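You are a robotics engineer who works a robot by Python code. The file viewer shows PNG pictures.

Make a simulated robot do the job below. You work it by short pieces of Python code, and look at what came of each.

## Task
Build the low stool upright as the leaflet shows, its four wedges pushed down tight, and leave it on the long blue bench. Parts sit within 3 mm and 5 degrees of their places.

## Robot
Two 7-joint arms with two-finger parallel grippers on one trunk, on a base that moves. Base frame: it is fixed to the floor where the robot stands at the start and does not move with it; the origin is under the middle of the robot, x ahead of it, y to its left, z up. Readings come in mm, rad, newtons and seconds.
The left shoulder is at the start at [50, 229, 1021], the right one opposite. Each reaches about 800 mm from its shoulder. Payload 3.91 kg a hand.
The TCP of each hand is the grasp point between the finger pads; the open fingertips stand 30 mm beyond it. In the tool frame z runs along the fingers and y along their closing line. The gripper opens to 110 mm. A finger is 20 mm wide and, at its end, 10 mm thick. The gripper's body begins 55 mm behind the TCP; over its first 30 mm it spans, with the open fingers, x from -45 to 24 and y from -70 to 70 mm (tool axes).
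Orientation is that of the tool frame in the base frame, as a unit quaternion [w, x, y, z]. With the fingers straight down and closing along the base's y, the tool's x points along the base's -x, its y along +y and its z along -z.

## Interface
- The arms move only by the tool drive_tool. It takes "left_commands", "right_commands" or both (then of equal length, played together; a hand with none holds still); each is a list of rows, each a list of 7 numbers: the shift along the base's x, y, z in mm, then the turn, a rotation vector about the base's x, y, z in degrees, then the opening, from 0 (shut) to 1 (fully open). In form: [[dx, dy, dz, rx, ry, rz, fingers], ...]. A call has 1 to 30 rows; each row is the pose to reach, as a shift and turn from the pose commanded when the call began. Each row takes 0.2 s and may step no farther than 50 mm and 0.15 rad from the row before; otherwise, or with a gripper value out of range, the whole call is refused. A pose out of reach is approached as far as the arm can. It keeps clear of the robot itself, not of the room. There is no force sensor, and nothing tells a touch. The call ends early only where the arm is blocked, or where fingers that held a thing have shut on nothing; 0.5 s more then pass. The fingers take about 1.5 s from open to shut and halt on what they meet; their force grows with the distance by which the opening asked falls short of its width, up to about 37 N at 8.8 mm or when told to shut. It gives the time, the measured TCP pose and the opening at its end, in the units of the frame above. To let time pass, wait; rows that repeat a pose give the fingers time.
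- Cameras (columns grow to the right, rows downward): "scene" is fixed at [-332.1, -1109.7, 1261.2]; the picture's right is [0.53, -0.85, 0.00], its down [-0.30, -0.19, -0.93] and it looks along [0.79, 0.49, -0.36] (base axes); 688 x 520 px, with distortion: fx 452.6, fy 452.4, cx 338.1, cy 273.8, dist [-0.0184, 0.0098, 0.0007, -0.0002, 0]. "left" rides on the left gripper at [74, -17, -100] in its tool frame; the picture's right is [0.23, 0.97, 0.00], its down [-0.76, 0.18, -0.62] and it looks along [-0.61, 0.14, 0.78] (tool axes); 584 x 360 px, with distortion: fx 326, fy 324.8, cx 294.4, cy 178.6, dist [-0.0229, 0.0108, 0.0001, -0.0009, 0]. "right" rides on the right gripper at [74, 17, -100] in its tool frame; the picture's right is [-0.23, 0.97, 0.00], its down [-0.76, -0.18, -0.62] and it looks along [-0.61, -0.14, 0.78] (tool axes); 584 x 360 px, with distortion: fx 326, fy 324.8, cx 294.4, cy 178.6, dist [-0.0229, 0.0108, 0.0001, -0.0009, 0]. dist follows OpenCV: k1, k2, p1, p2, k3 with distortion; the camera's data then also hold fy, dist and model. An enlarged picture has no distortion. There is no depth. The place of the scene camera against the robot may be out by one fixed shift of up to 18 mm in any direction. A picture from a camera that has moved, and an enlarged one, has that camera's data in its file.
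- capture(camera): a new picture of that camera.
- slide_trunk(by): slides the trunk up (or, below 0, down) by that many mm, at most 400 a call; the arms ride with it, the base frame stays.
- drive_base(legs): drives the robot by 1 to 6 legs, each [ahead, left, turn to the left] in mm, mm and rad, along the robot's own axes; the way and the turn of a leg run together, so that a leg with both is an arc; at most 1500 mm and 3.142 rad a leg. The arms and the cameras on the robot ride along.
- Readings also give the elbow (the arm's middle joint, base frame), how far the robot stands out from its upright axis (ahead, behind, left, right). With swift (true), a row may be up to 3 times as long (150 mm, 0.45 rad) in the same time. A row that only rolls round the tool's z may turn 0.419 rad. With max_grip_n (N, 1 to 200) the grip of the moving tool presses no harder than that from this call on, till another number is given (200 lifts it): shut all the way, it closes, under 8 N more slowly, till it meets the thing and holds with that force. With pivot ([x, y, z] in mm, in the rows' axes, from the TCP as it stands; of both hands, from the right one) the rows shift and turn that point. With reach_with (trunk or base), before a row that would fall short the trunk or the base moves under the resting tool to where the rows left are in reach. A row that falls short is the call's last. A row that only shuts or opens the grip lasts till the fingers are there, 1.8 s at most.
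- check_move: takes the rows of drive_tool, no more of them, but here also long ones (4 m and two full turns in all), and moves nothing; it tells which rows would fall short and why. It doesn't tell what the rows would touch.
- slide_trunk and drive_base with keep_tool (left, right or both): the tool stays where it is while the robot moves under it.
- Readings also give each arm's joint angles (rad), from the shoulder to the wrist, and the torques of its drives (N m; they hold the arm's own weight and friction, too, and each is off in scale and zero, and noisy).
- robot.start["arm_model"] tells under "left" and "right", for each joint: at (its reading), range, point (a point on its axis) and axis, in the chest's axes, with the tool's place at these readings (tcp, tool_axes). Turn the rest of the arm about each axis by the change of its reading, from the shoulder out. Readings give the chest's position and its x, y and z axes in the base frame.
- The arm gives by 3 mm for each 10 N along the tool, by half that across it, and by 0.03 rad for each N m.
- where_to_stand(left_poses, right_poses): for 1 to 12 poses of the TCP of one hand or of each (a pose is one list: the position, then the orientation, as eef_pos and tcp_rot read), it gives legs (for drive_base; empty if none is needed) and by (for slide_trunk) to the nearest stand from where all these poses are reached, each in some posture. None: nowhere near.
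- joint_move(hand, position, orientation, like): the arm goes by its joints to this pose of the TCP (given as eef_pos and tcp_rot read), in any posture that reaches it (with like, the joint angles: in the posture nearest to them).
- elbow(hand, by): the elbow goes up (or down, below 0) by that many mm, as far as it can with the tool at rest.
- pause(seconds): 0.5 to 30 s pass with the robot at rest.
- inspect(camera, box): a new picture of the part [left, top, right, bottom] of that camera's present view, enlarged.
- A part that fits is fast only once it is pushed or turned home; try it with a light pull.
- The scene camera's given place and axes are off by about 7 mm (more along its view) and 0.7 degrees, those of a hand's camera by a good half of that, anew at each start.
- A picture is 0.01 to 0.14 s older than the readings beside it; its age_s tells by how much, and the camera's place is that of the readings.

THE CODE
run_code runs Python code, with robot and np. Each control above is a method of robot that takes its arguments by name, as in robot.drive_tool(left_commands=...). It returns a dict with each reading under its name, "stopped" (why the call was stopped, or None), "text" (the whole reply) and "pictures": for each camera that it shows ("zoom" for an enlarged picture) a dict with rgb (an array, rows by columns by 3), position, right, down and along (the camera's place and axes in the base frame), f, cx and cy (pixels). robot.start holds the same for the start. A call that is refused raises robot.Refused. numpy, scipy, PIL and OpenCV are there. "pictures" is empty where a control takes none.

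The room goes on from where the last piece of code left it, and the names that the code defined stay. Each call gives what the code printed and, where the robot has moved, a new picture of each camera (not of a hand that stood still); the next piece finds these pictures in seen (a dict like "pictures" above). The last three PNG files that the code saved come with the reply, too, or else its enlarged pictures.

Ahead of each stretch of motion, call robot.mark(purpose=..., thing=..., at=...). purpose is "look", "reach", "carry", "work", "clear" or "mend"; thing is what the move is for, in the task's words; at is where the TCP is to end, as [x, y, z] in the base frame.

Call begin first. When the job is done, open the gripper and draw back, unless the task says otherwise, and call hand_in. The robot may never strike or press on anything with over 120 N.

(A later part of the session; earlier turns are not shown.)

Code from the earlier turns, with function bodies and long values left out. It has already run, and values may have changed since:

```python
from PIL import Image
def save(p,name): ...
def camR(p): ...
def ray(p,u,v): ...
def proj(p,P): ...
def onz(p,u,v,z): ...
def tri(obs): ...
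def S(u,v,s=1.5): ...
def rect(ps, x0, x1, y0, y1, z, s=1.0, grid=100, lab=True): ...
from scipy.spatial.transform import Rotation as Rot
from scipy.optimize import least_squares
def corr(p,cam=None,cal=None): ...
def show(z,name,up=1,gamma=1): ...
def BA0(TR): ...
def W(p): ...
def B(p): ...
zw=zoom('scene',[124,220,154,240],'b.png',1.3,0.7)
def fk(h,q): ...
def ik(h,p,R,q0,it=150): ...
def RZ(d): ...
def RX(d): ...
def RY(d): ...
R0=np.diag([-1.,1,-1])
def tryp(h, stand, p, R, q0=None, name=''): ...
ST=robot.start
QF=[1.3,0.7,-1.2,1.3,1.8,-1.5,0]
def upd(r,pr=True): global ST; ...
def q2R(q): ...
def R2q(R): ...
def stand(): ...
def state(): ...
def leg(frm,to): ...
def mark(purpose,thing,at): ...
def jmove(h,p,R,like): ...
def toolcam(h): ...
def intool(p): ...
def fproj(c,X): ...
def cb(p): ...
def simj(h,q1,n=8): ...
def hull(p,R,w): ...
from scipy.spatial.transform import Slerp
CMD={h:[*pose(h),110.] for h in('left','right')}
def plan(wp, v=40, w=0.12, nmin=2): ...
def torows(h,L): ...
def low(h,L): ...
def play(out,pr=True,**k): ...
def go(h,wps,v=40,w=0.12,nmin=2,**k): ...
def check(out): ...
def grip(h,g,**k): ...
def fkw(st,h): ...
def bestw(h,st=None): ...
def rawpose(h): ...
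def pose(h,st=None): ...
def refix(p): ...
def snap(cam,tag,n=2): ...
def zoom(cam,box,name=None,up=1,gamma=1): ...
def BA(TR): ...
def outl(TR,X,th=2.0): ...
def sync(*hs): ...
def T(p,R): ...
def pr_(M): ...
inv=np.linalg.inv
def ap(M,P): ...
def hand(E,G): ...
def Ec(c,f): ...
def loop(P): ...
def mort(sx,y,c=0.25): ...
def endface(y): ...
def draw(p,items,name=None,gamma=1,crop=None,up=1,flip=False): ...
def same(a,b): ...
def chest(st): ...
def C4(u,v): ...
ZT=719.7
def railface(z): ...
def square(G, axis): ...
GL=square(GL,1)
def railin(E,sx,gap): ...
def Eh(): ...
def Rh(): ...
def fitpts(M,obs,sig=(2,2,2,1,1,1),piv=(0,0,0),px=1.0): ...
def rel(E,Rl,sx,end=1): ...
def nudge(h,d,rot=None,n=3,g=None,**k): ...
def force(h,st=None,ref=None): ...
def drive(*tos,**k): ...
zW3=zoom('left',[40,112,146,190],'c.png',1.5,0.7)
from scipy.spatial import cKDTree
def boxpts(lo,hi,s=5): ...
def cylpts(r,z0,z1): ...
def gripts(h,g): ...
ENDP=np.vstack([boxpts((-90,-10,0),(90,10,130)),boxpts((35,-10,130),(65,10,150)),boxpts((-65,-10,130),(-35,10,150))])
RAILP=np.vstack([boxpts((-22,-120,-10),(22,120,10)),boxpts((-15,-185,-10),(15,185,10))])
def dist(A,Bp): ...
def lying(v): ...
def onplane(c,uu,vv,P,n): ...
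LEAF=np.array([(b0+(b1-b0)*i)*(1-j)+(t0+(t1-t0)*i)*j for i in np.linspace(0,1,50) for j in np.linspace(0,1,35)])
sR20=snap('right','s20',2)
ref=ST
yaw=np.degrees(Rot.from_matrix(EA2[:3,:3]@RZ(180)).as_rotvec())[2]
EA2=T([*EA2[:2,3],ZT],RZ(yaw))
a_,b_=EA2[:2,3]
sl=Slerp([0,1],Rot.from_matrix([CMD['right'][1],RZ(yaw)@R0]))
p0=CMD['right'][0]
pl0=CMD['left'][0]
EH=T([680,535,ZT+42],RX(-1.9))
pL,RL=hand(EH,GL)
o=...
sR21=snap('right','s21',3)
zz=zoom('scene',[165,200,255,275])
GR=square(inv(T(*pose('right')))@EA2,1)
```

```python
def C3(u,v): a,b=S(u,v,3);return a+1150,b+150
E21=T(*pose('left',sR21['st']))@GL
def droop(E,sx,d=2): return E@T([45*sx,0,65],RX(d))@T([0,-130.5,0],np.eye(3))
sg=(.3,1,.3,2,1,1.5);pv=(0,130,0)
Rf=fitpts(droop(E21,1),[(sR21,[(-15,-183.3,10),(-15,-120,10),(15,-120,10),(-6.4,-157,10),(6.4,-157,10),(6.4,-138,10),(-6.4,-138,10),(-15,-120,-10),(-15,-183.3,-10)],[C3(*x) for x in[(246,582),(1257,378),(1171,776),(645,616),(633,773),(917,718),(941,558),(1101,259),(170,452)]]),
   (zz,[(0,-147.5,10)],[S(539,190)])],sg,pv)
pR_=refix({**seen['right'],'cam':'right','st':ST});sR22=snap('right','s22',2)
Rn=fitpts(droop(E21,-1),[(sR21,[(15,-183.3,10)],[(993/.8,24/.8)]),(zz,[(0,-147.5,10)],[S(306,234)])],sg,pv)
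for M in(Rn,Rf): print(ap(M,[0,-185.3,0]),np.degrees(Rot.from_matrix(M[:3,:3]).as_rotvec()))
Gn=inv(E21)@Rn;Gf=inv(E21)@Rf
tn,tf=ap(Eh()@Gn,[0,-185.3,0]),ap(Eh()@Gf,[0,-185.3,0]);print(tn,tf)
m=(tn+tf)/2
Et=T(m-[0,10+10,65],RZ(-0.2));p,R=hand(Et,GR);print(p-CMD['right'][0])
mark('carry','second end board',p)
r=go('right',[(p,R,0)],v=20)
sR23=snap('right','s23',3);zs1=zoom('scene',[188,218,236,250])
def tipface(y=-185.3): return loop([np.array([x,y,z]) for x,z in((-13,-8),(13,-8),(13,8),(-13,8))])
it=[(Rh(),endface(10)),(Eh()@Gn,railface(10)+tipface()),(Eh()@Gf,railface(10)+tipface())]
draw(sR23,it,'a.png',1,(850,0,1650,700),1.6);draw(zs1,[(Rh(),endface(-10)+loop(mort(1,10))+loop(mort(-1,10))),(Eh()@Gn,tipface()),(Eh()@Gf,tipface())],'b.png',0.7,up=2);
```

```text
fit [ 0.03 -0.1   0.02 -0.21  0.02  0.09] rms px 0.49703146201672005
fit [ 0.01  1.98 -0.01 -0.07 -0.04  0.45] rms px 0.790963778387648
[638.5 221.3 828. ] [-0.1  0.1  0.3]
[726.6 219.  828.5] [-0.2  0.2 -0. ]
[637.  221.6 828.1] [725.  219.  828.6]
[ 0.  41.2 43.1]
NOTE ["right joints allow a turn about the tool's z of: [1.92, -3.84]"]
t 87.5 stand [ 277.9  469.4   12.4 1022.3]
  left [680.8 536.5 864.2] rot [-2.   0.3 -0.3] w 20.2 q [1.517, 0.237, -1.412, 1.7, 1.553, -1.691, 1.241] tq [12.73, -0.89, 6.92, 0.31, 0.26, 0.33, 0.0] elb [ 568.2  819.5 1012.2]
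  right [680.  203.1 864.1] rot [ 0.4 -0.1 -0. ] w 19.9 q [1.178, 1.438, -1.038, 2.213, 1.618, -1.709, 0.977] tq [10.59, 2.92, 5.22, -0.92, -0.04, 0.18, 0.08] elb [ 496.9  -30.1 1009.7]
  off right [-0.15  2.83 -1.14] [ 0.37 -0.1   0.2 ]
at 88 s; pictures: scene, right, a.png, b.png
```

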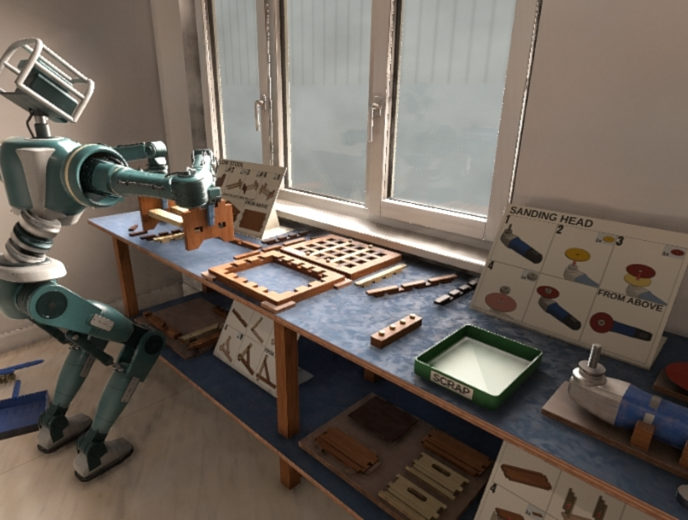

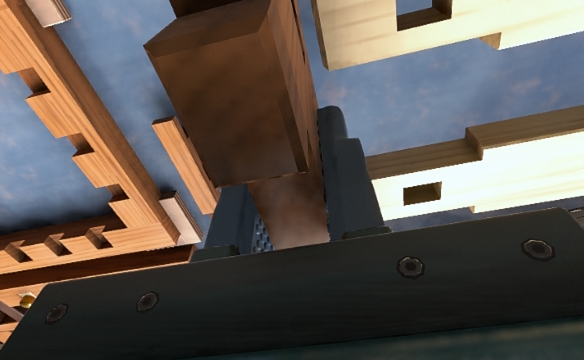

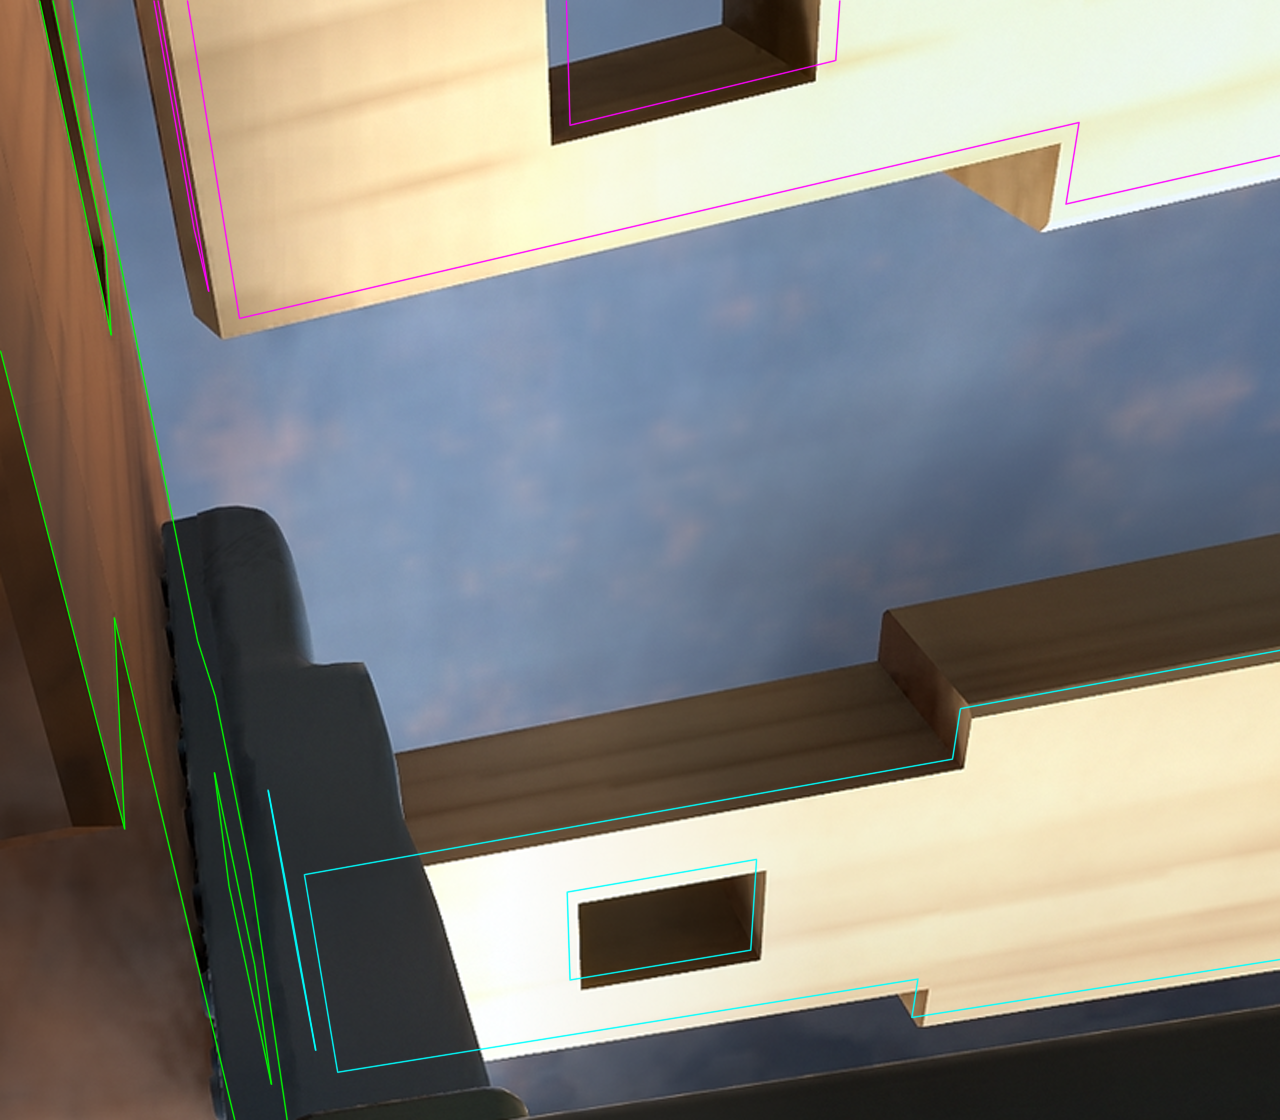

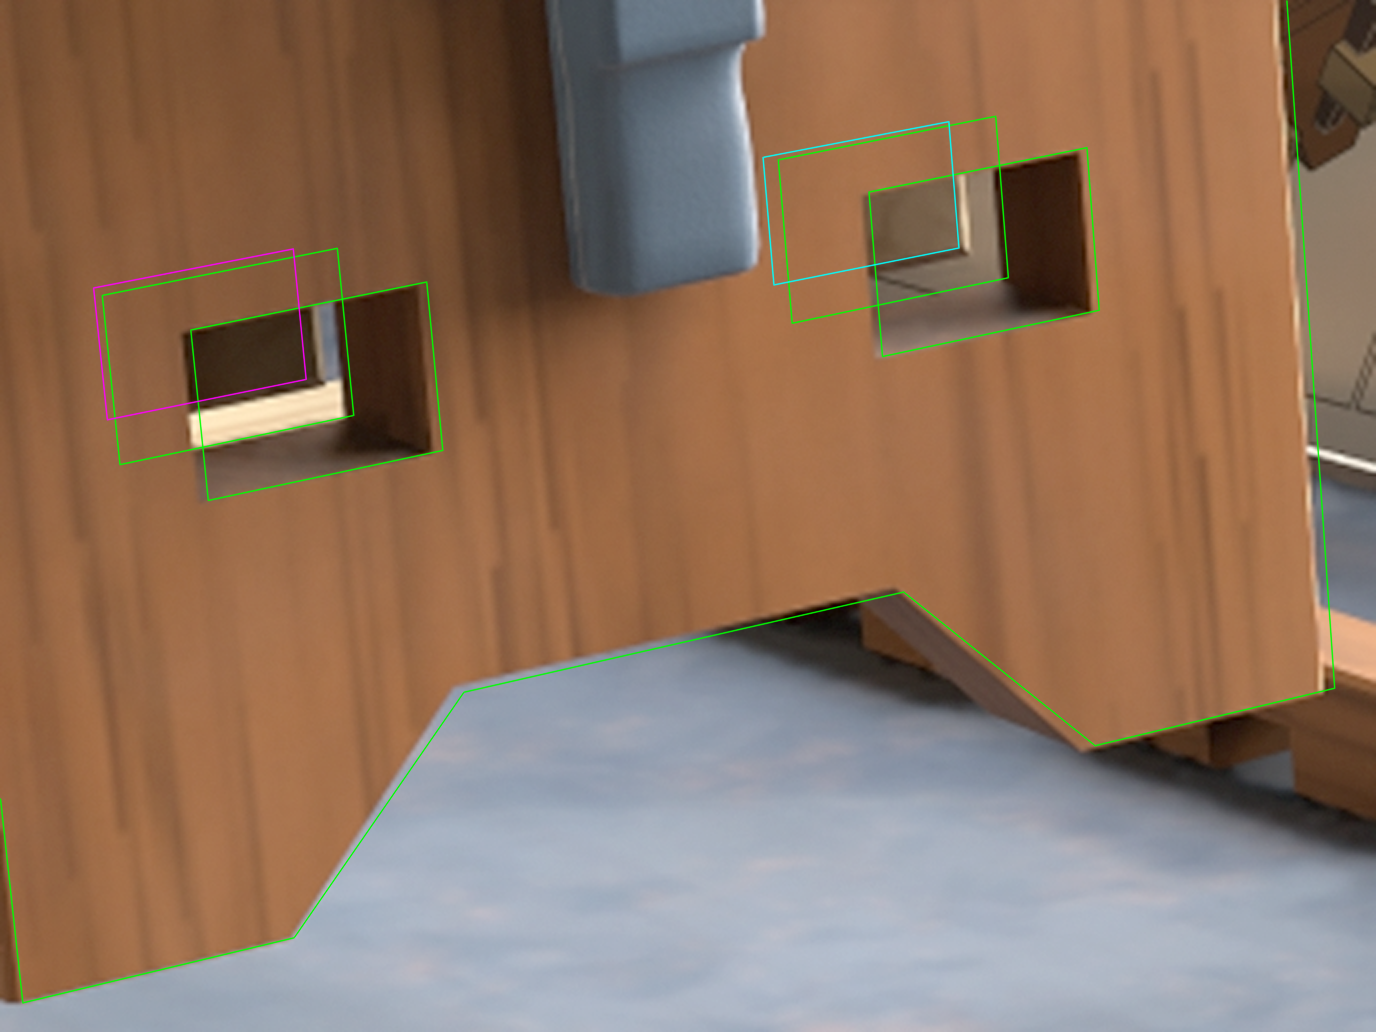

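```python
def CC(pts,x0,y0,s): return [(S(u,v,s)[0]+x0,S(u,v,s)[1]+y0) for u,v in pts]
sh=np.array([7,-3])
sg=(.3,2,.3,2,.5,1.5)
Rn=fitpts(Eh()@Gn,[(sR23,[(15,-183.3,10),(6.4,-157,10),(6.4,-138,10),(15,-120,10),(6.4,-138,-10)],CC([(223,339),(551,146),(816,81),(1060,143),(722,25)],850,0,1.6)),(zs1,[(15,-183.3,-10)]*3,[S(*(sh+[325,382]),2)]*3)],sg,pv)
Rf=fitpts(Eh()@Gf,[(sR23,[(-6.4,-157,10),(6.4,-157,10),(6.4,-138,10),(-6.4,-138,10),(-15,-120,10),(15,-120,10),(-15,-120,-10)],CC([(579,903),(581,990),(761,960),(767,870),(964,768),(928,989),(878,660)],850,0,1.6)),(zs1,[(15,-183.3,-10)]*3,[S(*(sh+[970,253]),2)]*3)],sg,pv)
Gn=inv(Eh())@Rn;Gf=inv(Eh())@Rf
def both(): rel(Rh(),Eh()@Gn,-1,-1);rel(Rh(),Eh()@Gf,1,-1)
both();print(ap(Gn,[0,120,0]),ap(Gf,[0,120,0]))
```

```text
fit [-0.06 -1.73 -0.06 -0.2  -0.58  0.22] rms px 0.7679196411071976
fit [-0.07  1.24 -0.05 -0.01 -0.51  0.42] rms px 0.8375012711852567
tip vs mortise [2.22 6.51 1.83] angles [-0.64 -0.29  0.36]
tip vs mortise [1.32 6.91 1.07] angles [-0.59 -0.17  0.2 ]
[-44.9 -10.3  64.6] [45.1 -9.4 64.7]
at 88 s; pictures: none, as the robot has not moved
```

```python
mark('work','second end board',CMD['right'][0]+[1.8,6,1.5])
ref=ST
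r=nudge('right',[2.0,5.6,1.5],rot=[-0.4,0.35,0.1]);both()
sR24=snap('right','s24',3);zs1=zoom('scene',[188,218,236,250])
it=[(Rh(),endface(10)),(Eh()@Gn,railface(10)+tipface()),(Eh()@Gf,railface(10)+tipface())]
draw(sR24,it,'a.png',1,(850,0,1650,700),1.4);draw(zs1,[(Rh(),endface(-10)+loop(mort(1,10))+loop(mort(-1,10))),(Eh()@Gn,tipface()),(Eh()@Gf,tipface())],'b.png',0.7,up=1.6);
```

```text
NOTE ["right joints allow a turn about the tool's z of: [1.92, -3.84]"]
t 88.4 stand [ 277.9  469.4   12.4 1022.3]
  left [680.8 536.5 864.1] rot [-2.   0.3 -0.3] w 20.2 q [1.517, 0.237, -1.412, 1.7, 1.553, -1.691, 1.241] tq [12.56, -0.95, 7.69, 0.4, 0.21, 0.34, 0.02] elb [ 568.2  819.5 1012.2]
  right [682.5 206.1 867. ] rot [-0.   0.4 -0.1] w 19.9 q [1.187, 1.412, -1.033, 2.199, 1.621, -1.737, 0.99] tq [11.46, 2.72, 5.17, -0.81, 0.0, 0.12, 0.09] elb [ 503.9  -30.1 1006.5]
  off right [0.42 0.19 0.26] [ 0.38  0.01 -0.05]
tip vs mortise [-0.1   3.67 -1.39] angles [-0.26 -0.75  0.5 ]
tip vs mortise [-0.99  4.3  -1.42] angles [-0.21 -0.63  0.34]
at 88 s; pictures: scene, right, a.png, b.png
```

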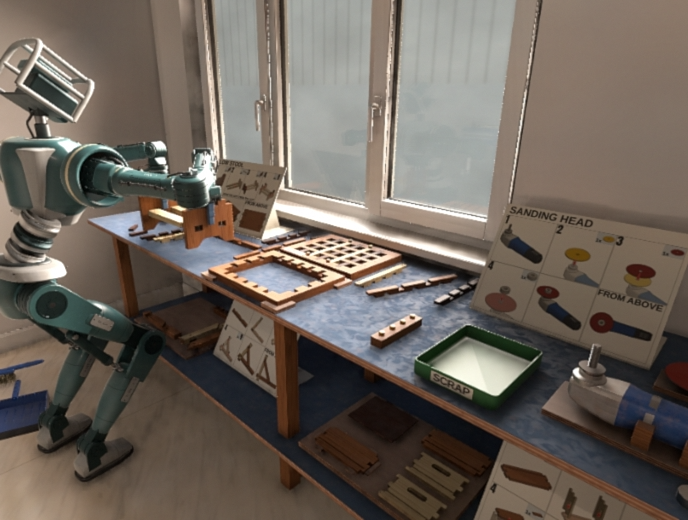

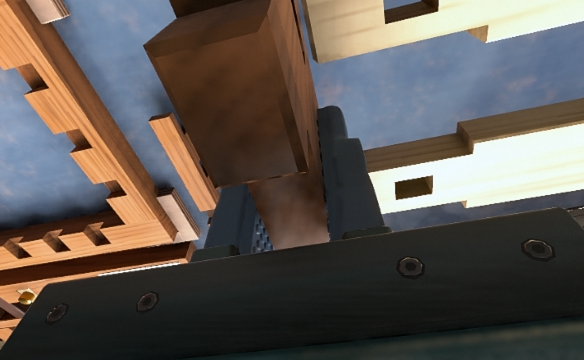

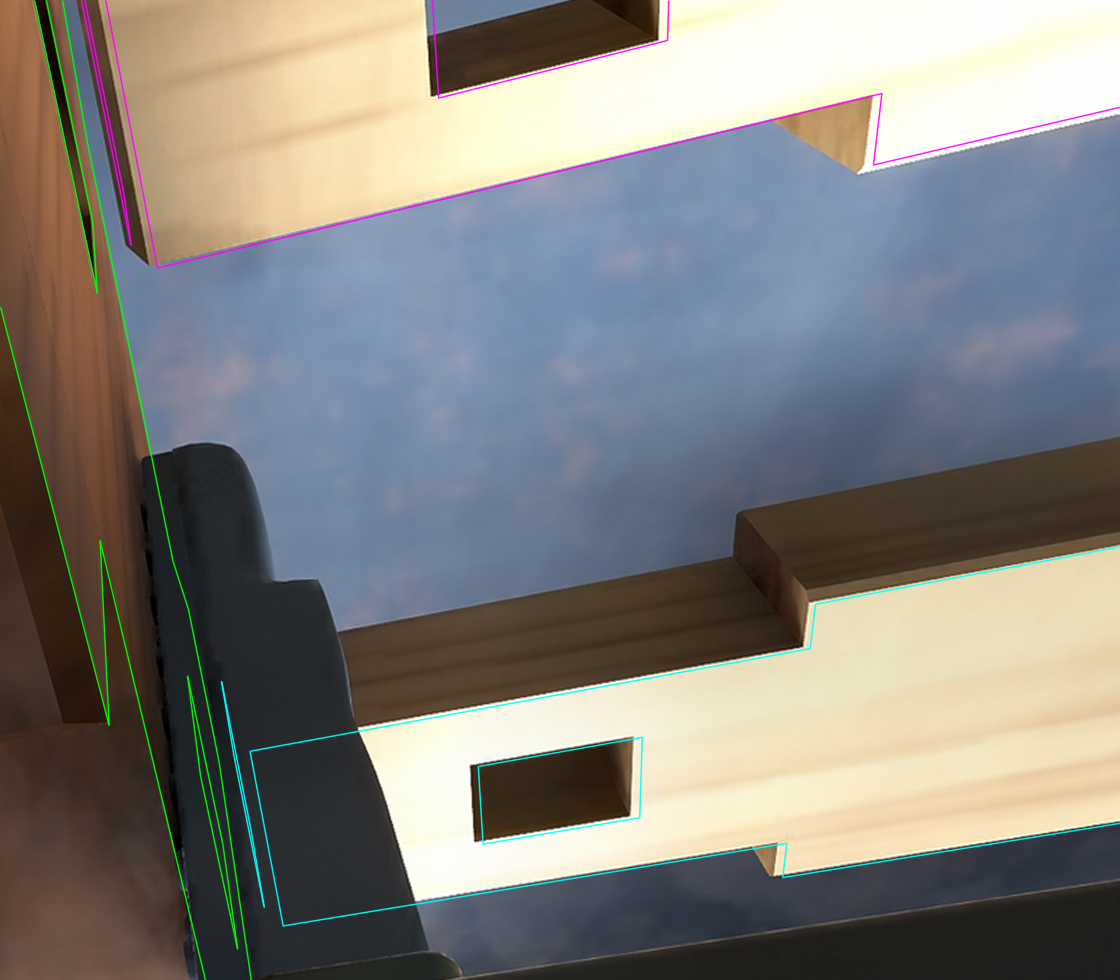

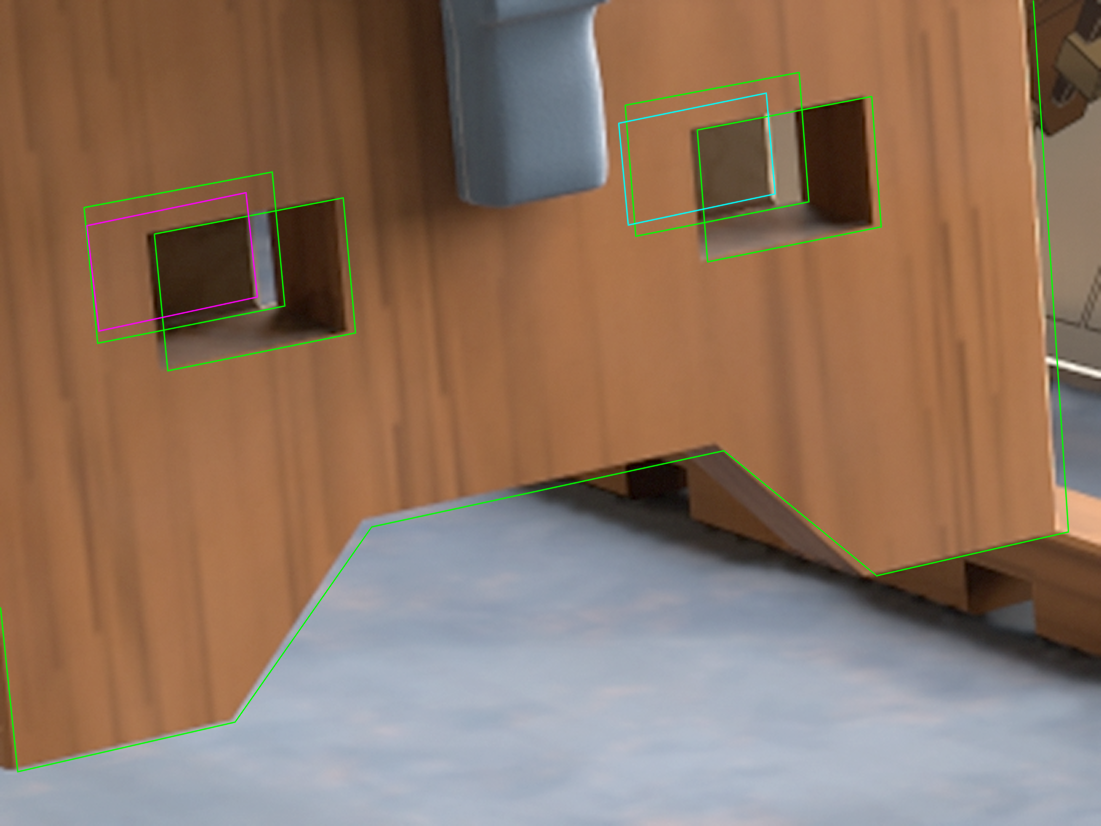

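```python
p0=CMD['right'][0];ref=ST
r=go('right',[(p0+[-0.5,2,-0.9],None,0),(p0+[-0.5,15,-0.9],None,0)],v=4,pr=False);both()
Fl,Fr=force('left',ref=ref),force('right',ref=ref);print(Fl,Fr,pose('left')[0])
sR25=snap('right','s25',2);zs1=zoom('scene',[188,218,236,250],'b.png',1.4,0.7)
it=[(Rh(),endface(10)),(Eh()@Gn,railface(10)+tipface()),(Eh()@Gf,railface(10)+tipface())]
draw(sR25,it,'a.png',1);
```

```text
NOTE ["right joints allow a turn about the tool's z of: [1.92, -4.014]"]
  off right [-0.63  0.04 -0.87] [ 0.13 -0.01  0.04]
tip vs mortise [  1.89 -11.12   1.11] angles [-0.13 -0.72  0.4 ]
tip vs mortise [  0.99 -10.64   1.03] angles [-0.08 -0.6   0.24]
[ 0.3 -1.2 -1.1] [ 1.2  1.  -1. ] [681.3 536.4 863.8]
at 90 s; pictures: scene, right, b.png, a.png
```

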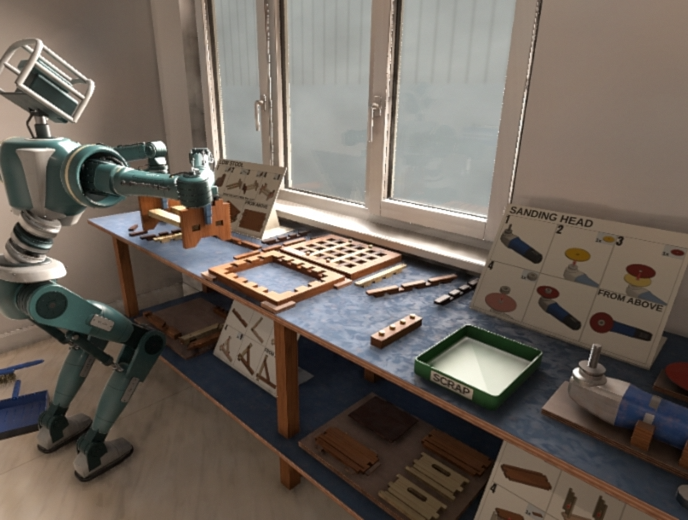

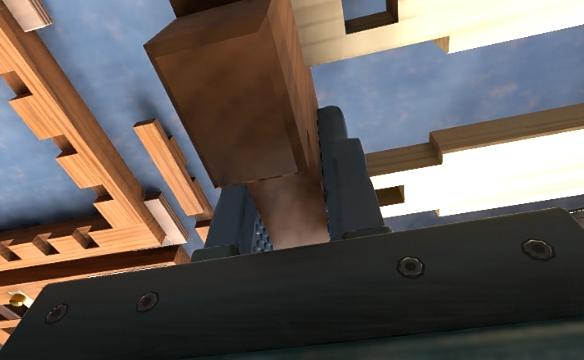

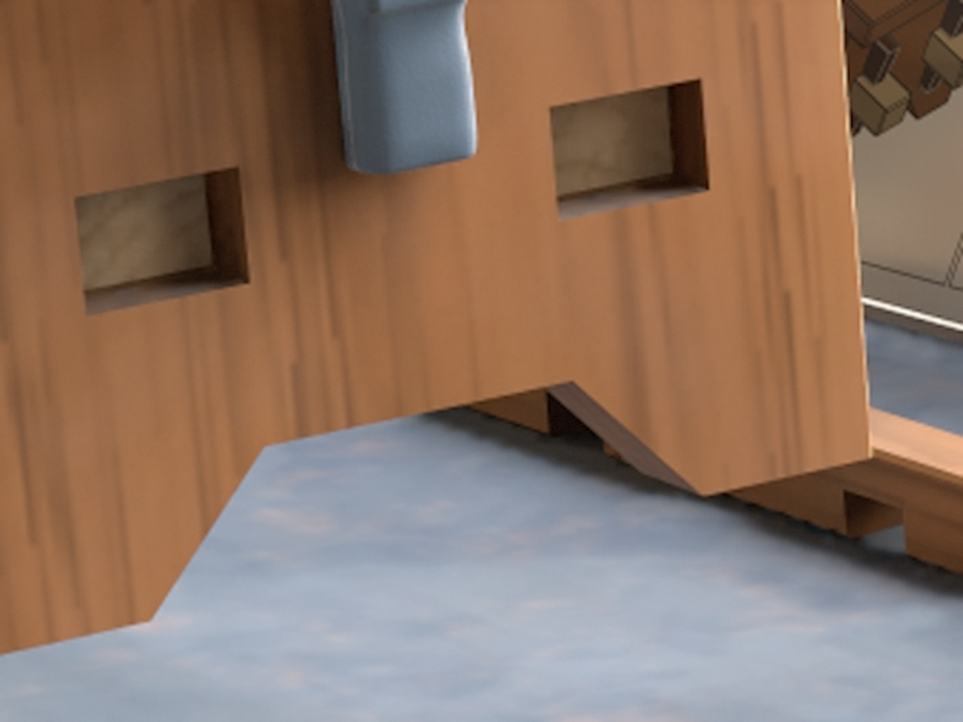

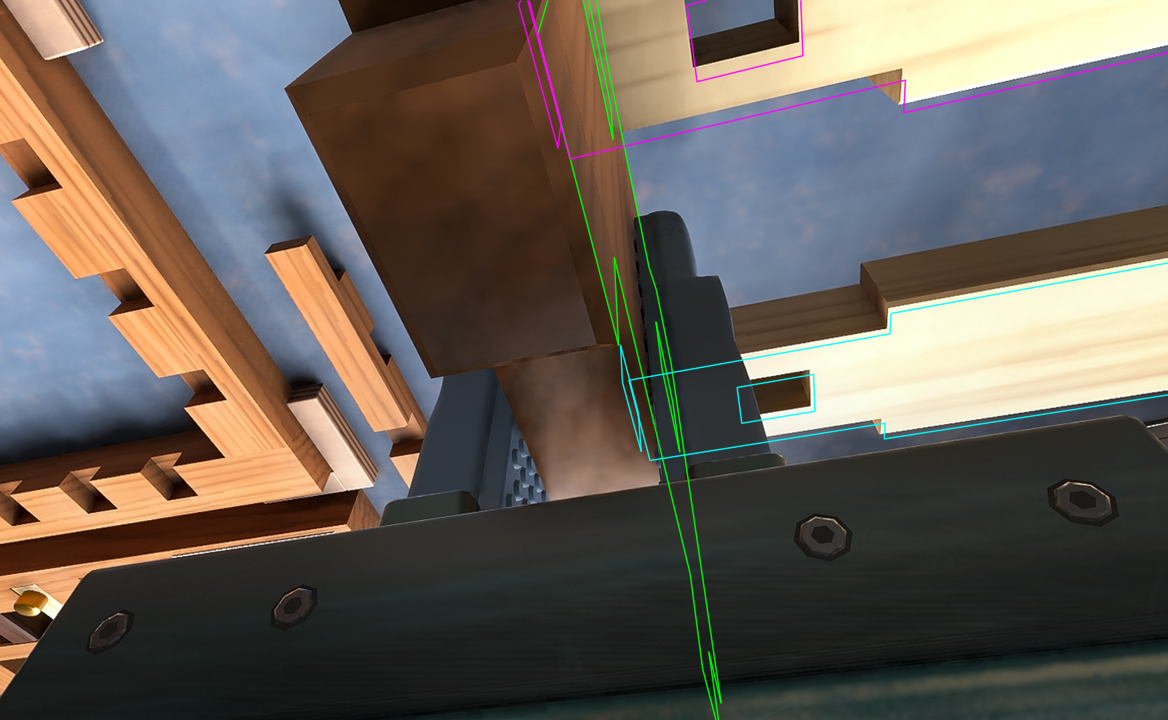

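```python
sync('left','right');ref=ST
EL=T([680,415,ZT+34],np.eye(3));ER=T([680,155,ZT+34],np.eye(3))
o=plan({'left':[(*hand(T([0,-1.5,0],np.eye(3))@EL,GL),0)],'right':[(*hand(T([0,1.5,0],np.eye(3))@ER,GR),0)]},v=16)
check(o)
mark('work','second end board',o['right'][-1][0])
r=play(o)
def frame():
    D=inv(Rh())@Eh()
    with np.printoptions(precision=2): print('left end',Eh()[:3,3],'right end',Rh()[:3,3],'rel',ap(D,[0,0,65]),np.degrees(Rot.from_matrix(D[:3,:3]).as_rotvec()),force('left',ref=ref),force('right',ref=ref))
frame()
sR26=snap('right','s26',2);sL26=snap('left','s26',2);zs1=zoom('scene',[160,190,260,265],'b.png',1.4,0.7)
Image.fromarray(np.vstack([sR26['rgb'][:480],sL26['rgb'][:480]])).save('a.png')
```

```text
every row is in reach
left 10 rows; lowest finger, body above bench [105.7 190.7]
right 10 rows; lowest finger, body above bench [105.9 190.9]
NOTE ["left joints allow a turn about the tool's z of: [4.189, -1.571]", "right joints allow a turn about the tool's z of: [2.094, -3.665]"]
t 92.3 stand [ 277.9  469.4   12.4 1021.5]
  left [679.5 415.1 854.7] rot [-0.1 -0.2 -0.1] w 20.2 q [1.536, -0.147, -1.461, 1.408, 1.515, -1.676, 1.337] tq [12.3, -3.36, 6.66, 0.57, 0.03, 0.51, 0.07] elb [ 589.4  700.1 1011.4]
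  right [680.  155.6 855.2] rot [-0.2 -0.1 -0.1] w 19.9 q [1.211, 1.581, -1.129, 2.175, 1.616, -1.637, 0.81] tq [9.35, 2.45, 5.59, -0.54, 0.54, 0.86, 0.06] elb [ 455.9  -44.9 1025.5]
  off left [-0.    1.64 -0.77] [-0.11 -0.23 -0.05]
  off right [ 0.89 -0.94 -0.4 ] [-0.22 -0.13 -0.1 ]
left end [680.4  414.94 752.93] right end [681.12 155.17 753.31] rel [ -1.3  259.65  65.62] [ 0.11 -0.1   0.05] [-0.22 -3.29 -1.64] [-1.25  1.04 -0.48]
at 92 s; pictures: scene, right, left, b.png, a.png
```

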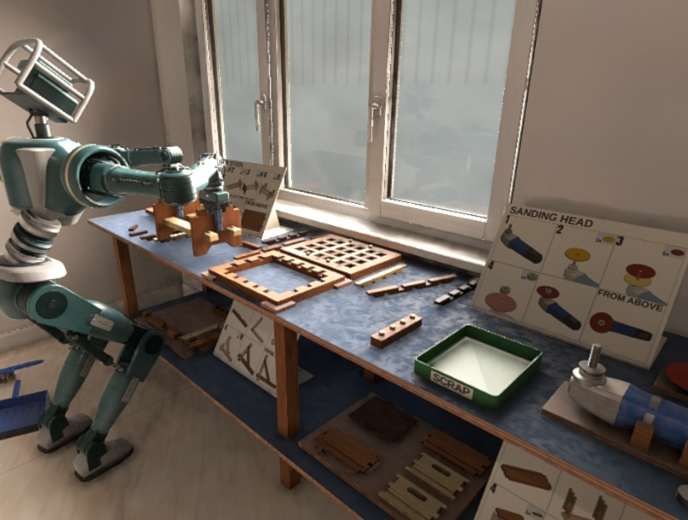

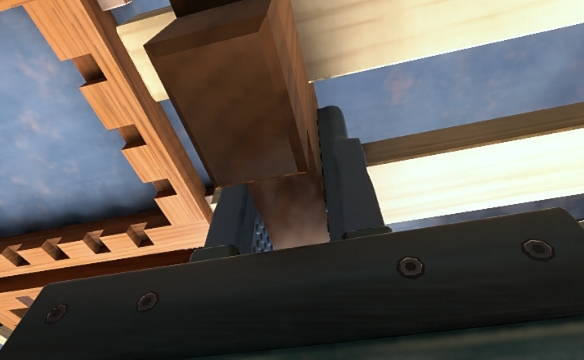

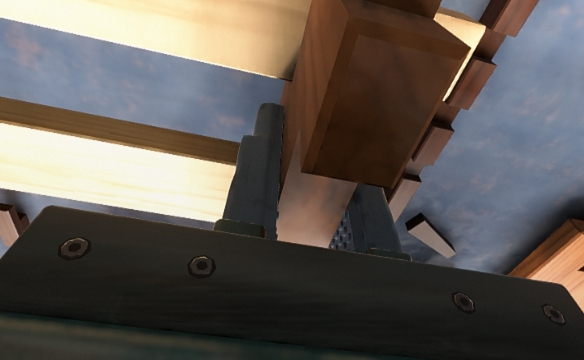

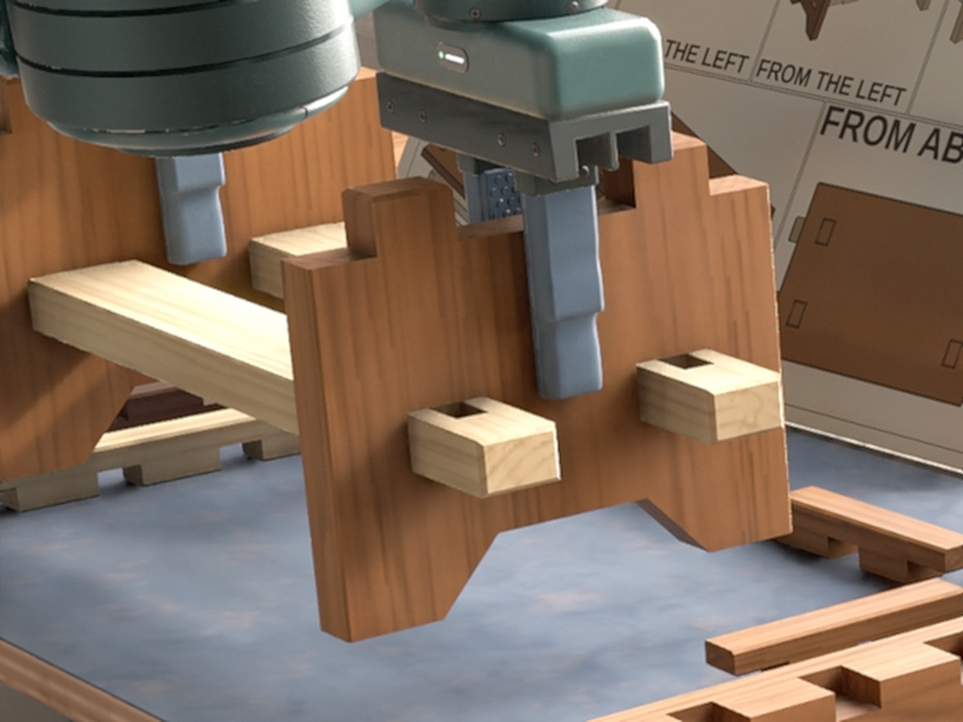

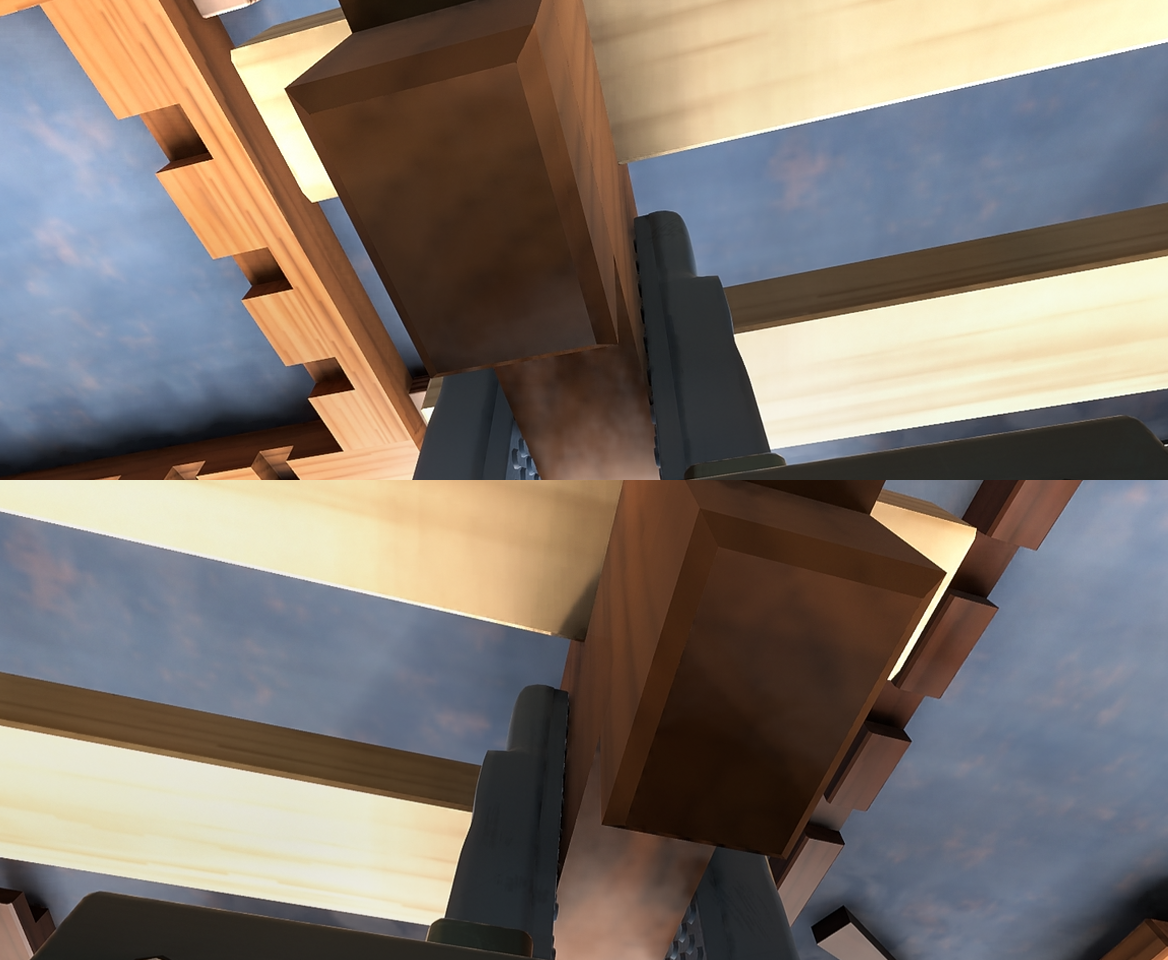

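```python
pl0,pr0=CMD['left'][0],CMD['right'][0]
mark('carry','stool frame',pr0-[0,0,34])
r=play(plan({'left':[(pl0+[0.4,-1.5,-26],None,0),(pl0+[0.4,-1.5,-33.9],None,0)],'right':[(pr0+[-0.4,1.5,-26],None,0),(pr0+[-0.4,1.5,-34.2],None,0)]},v=9),pr=False)
frame()
if max(Eh()[2,3],Rh()[2,3])<ZT+1:
    EL,ER=Eh(),Rh()
    mark('clear','stool frame',CMD['right'][0]+[0,0,95])
    r=play({h:[(*CMD[h][:2],40)] for h in('left','right')})
zs1=zoom('scene',[160,195,260,270]);draw(zs1,[(Rh(),endface(-10)),(Eh(),endface(-10))],'b.png',0.7,up=1.5)
c=cb(zW3)
P=np.array([onz(c,*S(*uv),ZT+12) for uv in[(219,81),(143,174),(627,491),(668,451)]])
with np.printoptions(precision=2):
    print(P,np.linalg.norm(np.diff(np.vstack([P,P[0]]),axis=0),axis=1),[round(np.degrees(np.arctan2(*(P[(i+1)%4]-P[i])[[1,0]])),1) for i in range(4)])
    for dz in(11,12,13): print((fproj(c,P[0]-[0,0,dz])+.5)*1.5-.5)
    print(onz(c,*S(656,492),ZT+10),onz(c,*S(685,463),ZT+10))
```

```text
NOTE ["left joints allow a turn about the tool's z of: [4.189, -1.571]", "right joints allow a turn about the tool's z of: [2.094, -3.665]"]
  off left [-0.1   2.75  0.72] [ 0.23 -0.3  -0.11]
  off right [ 1.65 -3.28 -0.4 ] [-0.32 -0.09 -0.14]
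left end [680.82 415.17 720.53] right end [681.41 154.14 719.11] rel [ -1.45 260.37  67.89] [ 0.56 -0.21  0.03] [-1.51 -7.33 -1.89] [-2.83  6.01 -1.39]
NOTE ["left joints allow a turn about the tool's z of: [4.189, -1.571]", "right joints allow a turn about the tool's z of: [2.094, -3.665]"]
t 94.9 stand [ 277.9  469.4   12.4 1021.6]
  left [677.9 411.3 822. ] rot [ 0.2 -0.1  0.4] w 40.0 q [1.48, -0.157, -1.508, 1.401, 1.466, -1.634, 1.346] tq [10.16, -1.05, 5.04, 0.78, 0.0, -0.06, 0.05] elb [588.  697.9 997.3]
  right [680.1 158.  820.7] rot [ 0.   0.4 -0.1] w 40.0 q [1.141, 1.574, -1.183, 2.173, 1.553, -1.539, 0.813] tq [8.39, 3.22, 4.33, -0.86, -0.01, 0.14, 0.11] elb [ 461.5  -45.3 1021.1]
  off left [-1.95 -0.67  0.47] [ 0.18 -0.18  0.35]
  off right [ 1.35 -0.02 -0.77] [ 0.03  0.36 -0.08]
[[804.74 569.53 731.7 ]
 [823.62 560.41 731.7 ]
 [853.86 622.54 731.7 ]
 [843.74 627.15 731.7 ]] [20.97 69.1  11.12 69.58] [np.float64(-25.8), np.float64(64.0), np.float64(155.5), np.float64(-124.1)]
[[267.42  38.62]]
[[271.68  34.89]]
[[275.91  31.19]]
[854.43 625.79 729.7 ] [847.06 629.03 729.7 ]
at 95 s; pictures: scene, right, left, b.png
```

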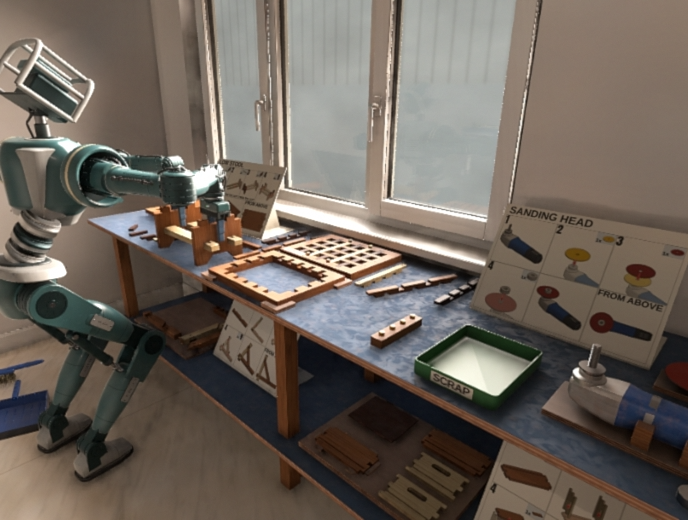

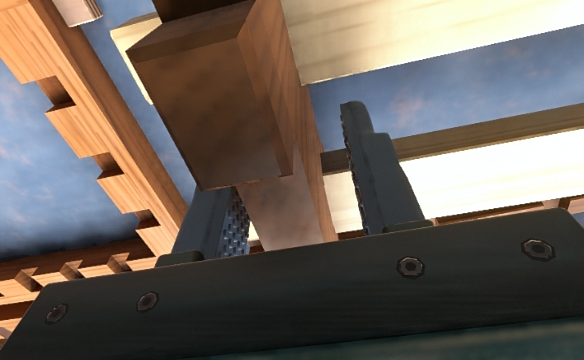

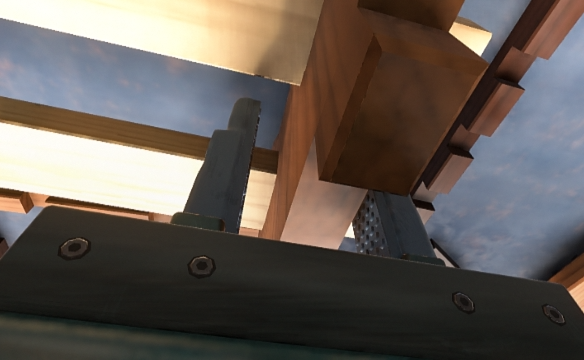

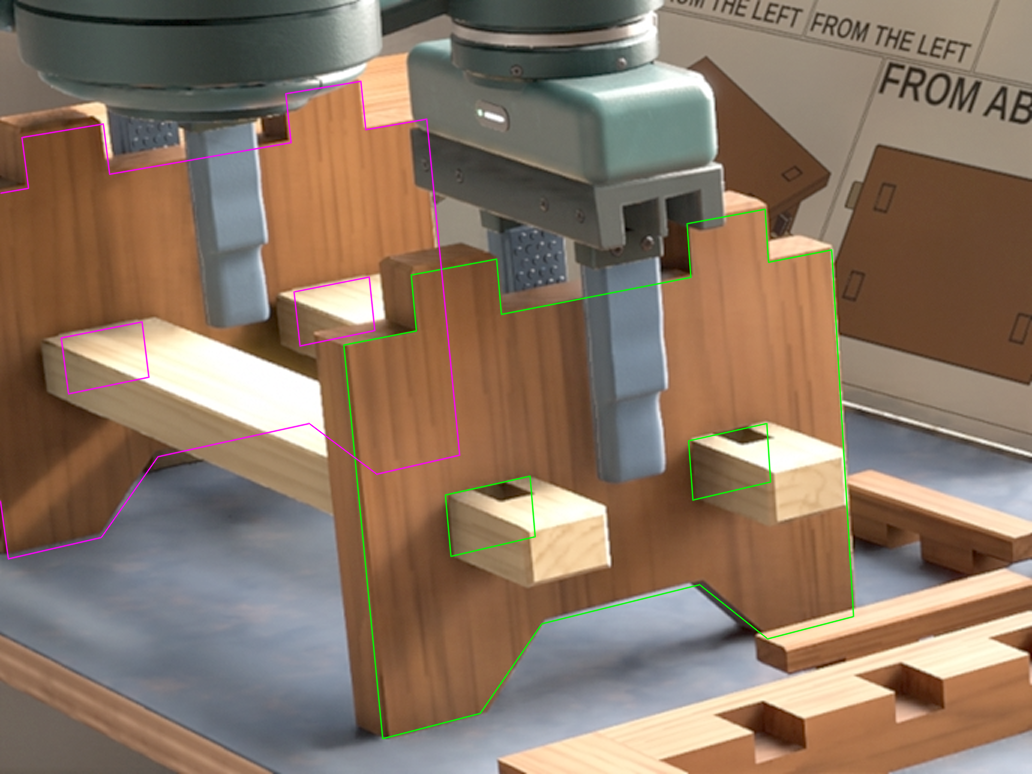

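```python
WC=np.array([(0,0),(21,0),(11.1,-69),(0,-69)])
def wface(y): return np.array([[x,y,z] for x,z in WC])
def wedges(): return loop(list(wface(-5.9)))+loop(list(wface(5.9)))+list(zip(wface(-5.9),wface(5.9)))
def wlie(v,ch=1):
    d=RZ(v[2])[:,0];l=RZ(v[2])[:,1]*ch;return T([v[0],v[1],ZT+5.9],np.array([l,np.cross(-d,l),-d]).T)
def fitw(p,uv):
    # uv: head-right, head-left, tip-left, tip-right (seen from above, looking head to tip)
    c=cb(p);P=np.array([onz(c,*x,ZT+11.8) for x in uv]);d=(P[2]+P[3]-P[0]-P[1]);out=[]
    for ch in(1,-1):
        m=wface(-5.9*ch)[[0,1,2,3] if ch==1 else [1,0,3,2]]
        s=least_squares(lambda v:(fproj(c,ap(wlie(v,ch),m))-uv).ravel(),[*P[0][:2],np.degrees(np.arctan2(d[1],d[0]))]);out.append((np.sqrt(np.mean(s.fun**2)),ch,s.x))
    print([(round(e,2),ch,x) for e,ch,x in out]);e,ch,x=min(out,key=lambda t:t[0]);return wlie(x,ch),ch
zw['cam']='scene'
W1,_=fitw(zw,[S(*x,1.3) for x in[(334,309),(232,309),(373,224),(424,224)]])
W2,_=fitw(zw,[S(*x,1.3) for x in[(302,417),(245,400),(582,337),(610,345)]])
W3,_=fitw(zW3,[S(*x) for x in[(143,174),(219,81),(668,451),(627,491)]])
FR=T([681,284.7,ZT],RZ(0.1))
def seat(end,sx,F=None,h=28): return (FR if F is None else F)@T([45*sx,140*end,75+h],RZ(90*end))
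HP=T([8,-(30-5.9+2.0),-42],np.array([[0,0,-1],[-1,0,0],[0,1,0]]).T)   # picker's tool in the wedge's frame
HI=T([11.8,0,30-13],np.diag([1.,-1,-1]))                                # inserter's tool in the wedge's frame
print(np.linalg.det(HP[:3,:3]))
WH=T([640,440,965],RX(45)@RZ(180))
st=stand()
for n,Wg in(('W1',W1),('W2',W2),('W3',W3)): tryp('left',st,*pr_(Wg@HP),[1.4,.5,-1.4,1.6,1.6,-1.6,-1.3],n)
tryp('left',st,*pr_(WH@HP),QF,'give');tryp('right',st,*pr_(WH@HI),QF,'take')
for e in(-1,1):
    for sx in(-1,1): tryp('right',st,*pr_(seat(e,sx)@HI),[1.4,.9,-1.4,1.9,1.6,-1.6,1+1.5*e],'ins%d%d'%(e,sx))
for sx in(-1,1): tryp('left',st,*pr_(seat(1,sx)@HI),QF,'insL')
tryp('right',st,*pr_(W3@HP@T([0,0,0],RZ(180))),QF,'W3 by right')
```

```text
[(np.float64(0.78), 1, array([617.3, 698.8,  51.5])), (np.float64(0.67), -1, array([601.9, 712.9,  43.4]))]
[(np.float64(0.57), 1, array([578. , 622.7,   7.6])), (np.float64(2.77), -1, array([576.5, 642.7,   0.8]))]
[(np.float64(0.36), 1, array([823.8, 560.3,  64.1])), (np.float64(4.96), -1, array([806.1, 570.2,  57. ]))]
1.0
W1 left err 72 29.6 q [0.53, -0.04, -0.56, 0.12, 0.4, 1.99, -0.72] margin 0.02 elbow [449.1 717.8 763.1] wrist [612.5 732.7 511.2]
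W2 left err 0 0.0 q [1.48, 0.58, -1.74, 2.03, 1.4, -1.41, -1.76] margin 0.49 elbow [507.4 910.7 992.9] wrist [618.6 636.2 941.7]
W3 left err 0 0.0 q [1.43, 0.02, -1.6, 0.85, 1.48, -1.46, -1.41] margin 0.42 elbow [580.4 757.1 977.7] wrist [835.  601.6 941.7]
give left err 0 0.0 q [1.37, 0.45, -1.13, 1.97, 1.77, -1.21, -0.31] margin 0.54 elbow [528.5 880.5 973.7] wrist [ 632.   622.5 1088.1]
take right err 0 0.0 q [1.34, 1.14, -0.94, 2.36, 1.9, -1.16, 1.45] margin 0.16 elbow [575.5  19.5 999.6] wrist [ 628.2  293.6 1111.4]
ins-1-1 right err 0 0.0 q [0.92, 1.82, -0.98, 2.29, 1.66, -1.44, -0.85] margin 0.22 elbow [ 400.3  -49.7 1067.4] wrist [ 636.3  132.8 1029.7]
ins-11 right err 0 0.0 q [1.4, 1.51, -1.36, 1.97, 1.57, -1.61, -0.91] margin 0.40 elbow [ 478.2  -36.7 1019.3] wrist [ 726.3  132.9 1029.7]
ins1-1 right err 0 0.0 q [2.47, 0.25, -2.51, 2.19, 2.21, -0.72, 2.98] margin 0.02 elbow [ 587.5  235.3 1247.9] wrist [ 635.8  436.4 1029.7]
ins11 right err 0 0.0 q [1.91, 0.61, -1.96, 1.87, 1.78, -1.31, 2.97] margin 0.03 elbow [ 657.4  152.9 1102.3] wrist [ 725.8  436.6 1029.7]
insL left err 0 0.0 q [1.73, -0.07, -1.69, 1.63, 1.72, -1.43, -0.11] margin 0.34 elbow [ 583.6  730.1 1067.4] wrist [ 635.8  436.5 1029.7]
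insL left err 0 0.0 q [1.67, -0.16, -1.67, 1.23, 1.7, -1.5, -0.41] margin 0.25 elbow [ 586.9  702.5 1049.3] wrist [ 725.8  436.6 1029.7]
W3 by right right err 0 0.0 q [1.42, -0.04, -1.59, 0.78, 1.47, -1.46, -0.08] margin 0.36 elbow [667.2 354.4 976.4] wrist [835.  601.5 941.7]
at 95 s; pictures: none, as the robot has not moved
```

```python
W1=wlie([617.3,698.8,51.5]);WH=T([680,520,945],RX(45)@RZ(180))
def back(M,d): return M@T([0,0,-d],np.eye(3))
FRP=np.vstack([ENDP+[0,130,0],ENDP-[0,130,0],RAILP+[45,0,65],RAILP+[-45,0,65]])
def sR(Ra,Rb,f): return Slerp([0,1],Rot.from_matrix([Ra,Rb]))(f).as_matrix()
def clear(o,extra=None):
    tr=cKDTree(np.vstack([ap(FR,FRP),LEAF]+([extra] if extra is not None else [])));G={}
    for h in('left','right'):
        L=o.get(h,[CMD[h]]*len(next(iter(o.values()))));G[h]=[ap(T(p,R),gripts(h,max(g,12))) for p,R,g in L]
        if h in o: print(h,'to things',np.array([tr.query(x)[0].min() for x in G[h]]).round())
    print('hand to hand',np.array([dist(a,b) for a,b in zip(G['left'],G['right'])]).round())
CMD['left'][0]=CMD['left'][0]+[-1,-0.4,0.3];CMD['right'][0]=CMD['right'][0]+[0.8,0,-0.4]
pl0,Rl0,_=CMD['left'];pr0,Rr0,_=CMD['right']
pl,Rl=pr_(back(W1@HP,55));pr,Rr=pr_(back(WH@HI,50))
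o=plan({'left':[(pl0+[0,2,105],None,44),([640,600,905],sR(Rl0,Rl,.5),44),(pl,Rl,44)],
        'right':[(pr0+[0,-2,105],None,40),([675,290,975],sR(Rr0,Rr,.5),34),(pr,Rr,30)]},w=0.14)
check(o);clear(o)
```

```text
every row is in reach
left 21 rows; lowest finger, body above bench [ 57. 142.]
right 21 rows; lowest finger, body above bench [ 89.7 174.7]
left to things [  7.   8.  32.  36.  30.  25.  28.  45.  73. 103. 120. 136. 152. 169. 185. 197. 206. 216. 218. 219. 219.]
right to things [  7.   8.  29.  39.  46.  51.  56.  64.  78.  96. 115. 118. 110. 105.  96.  87.  82.  83.  86.  94.  99.]
hand to hand [124. 126. 127. 128. 133. 142. 154. 169. 186. 204. 215. 220. 223. 225. 224. 215. 205. 196. 187. 179. 174.]
at 95 s; pictures: scene
```

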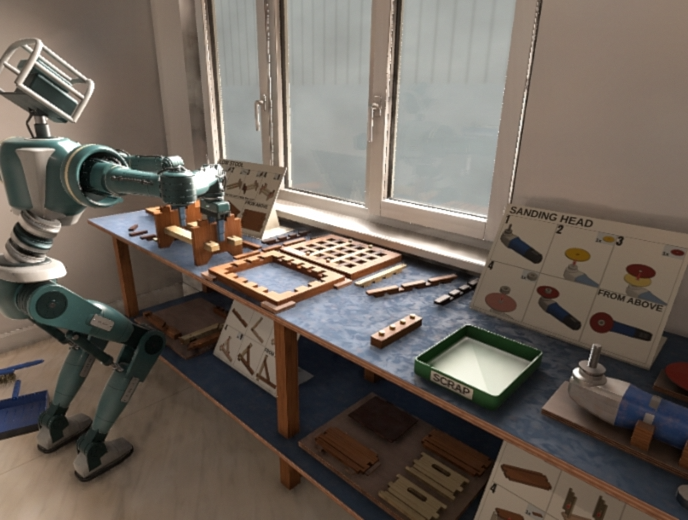

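```python
mark('reach','first wedge',(W1@HP)[:3,3])
r=play(o)
sL27=snap('left','s27',3);sR27=snap('right','s27',3)
draw(sL27,[(W1,wedges()),(W2,wedges())],'a.png',0.7,(500,0,1500,750),1.3);show(sR27,'b.png',0.7,0.7)
```

```text
NOTE ["left joints allow a turn about the tool's z of: [1.571, -4.363]", "right joints allow a turn about the tool's z of: [1.571, -4.538]"]
t 99.5 stand [ 277.9  469.4   12.4 1023.1]
  left [635.9 738.4 807.1] rot [  -0.4   -0.5 -128.2] w 43.0 q [1.391, 0.878, -1.445, 2.016, 1.468, -1.602, -1.321] tq [9.56, 0.57, 4.96, 0.68, -0.13, -0.1, 0.09] elb [437.8 965.5 987.5]
  right [668.1 475.8 994.5] rot [45.2  0.2 -0.1] w 30.7 q [1.381, 0.878, -0.963, 2.162, 1.792, -1.232, 1.501] tq [14.48, 0.66, 4.67, -1.16, 0.07, 1.04, 0.03] elb [630.2  74.6 995.1]
  off left [-1.27  1.73  0.36] [-0.51  0.09  0.28]
  off right [-0.07  3.18  2.09] [ 0.23  0.2  -0.01]
at 99 s; pictures: scene, right, left, a.png, b.png
```

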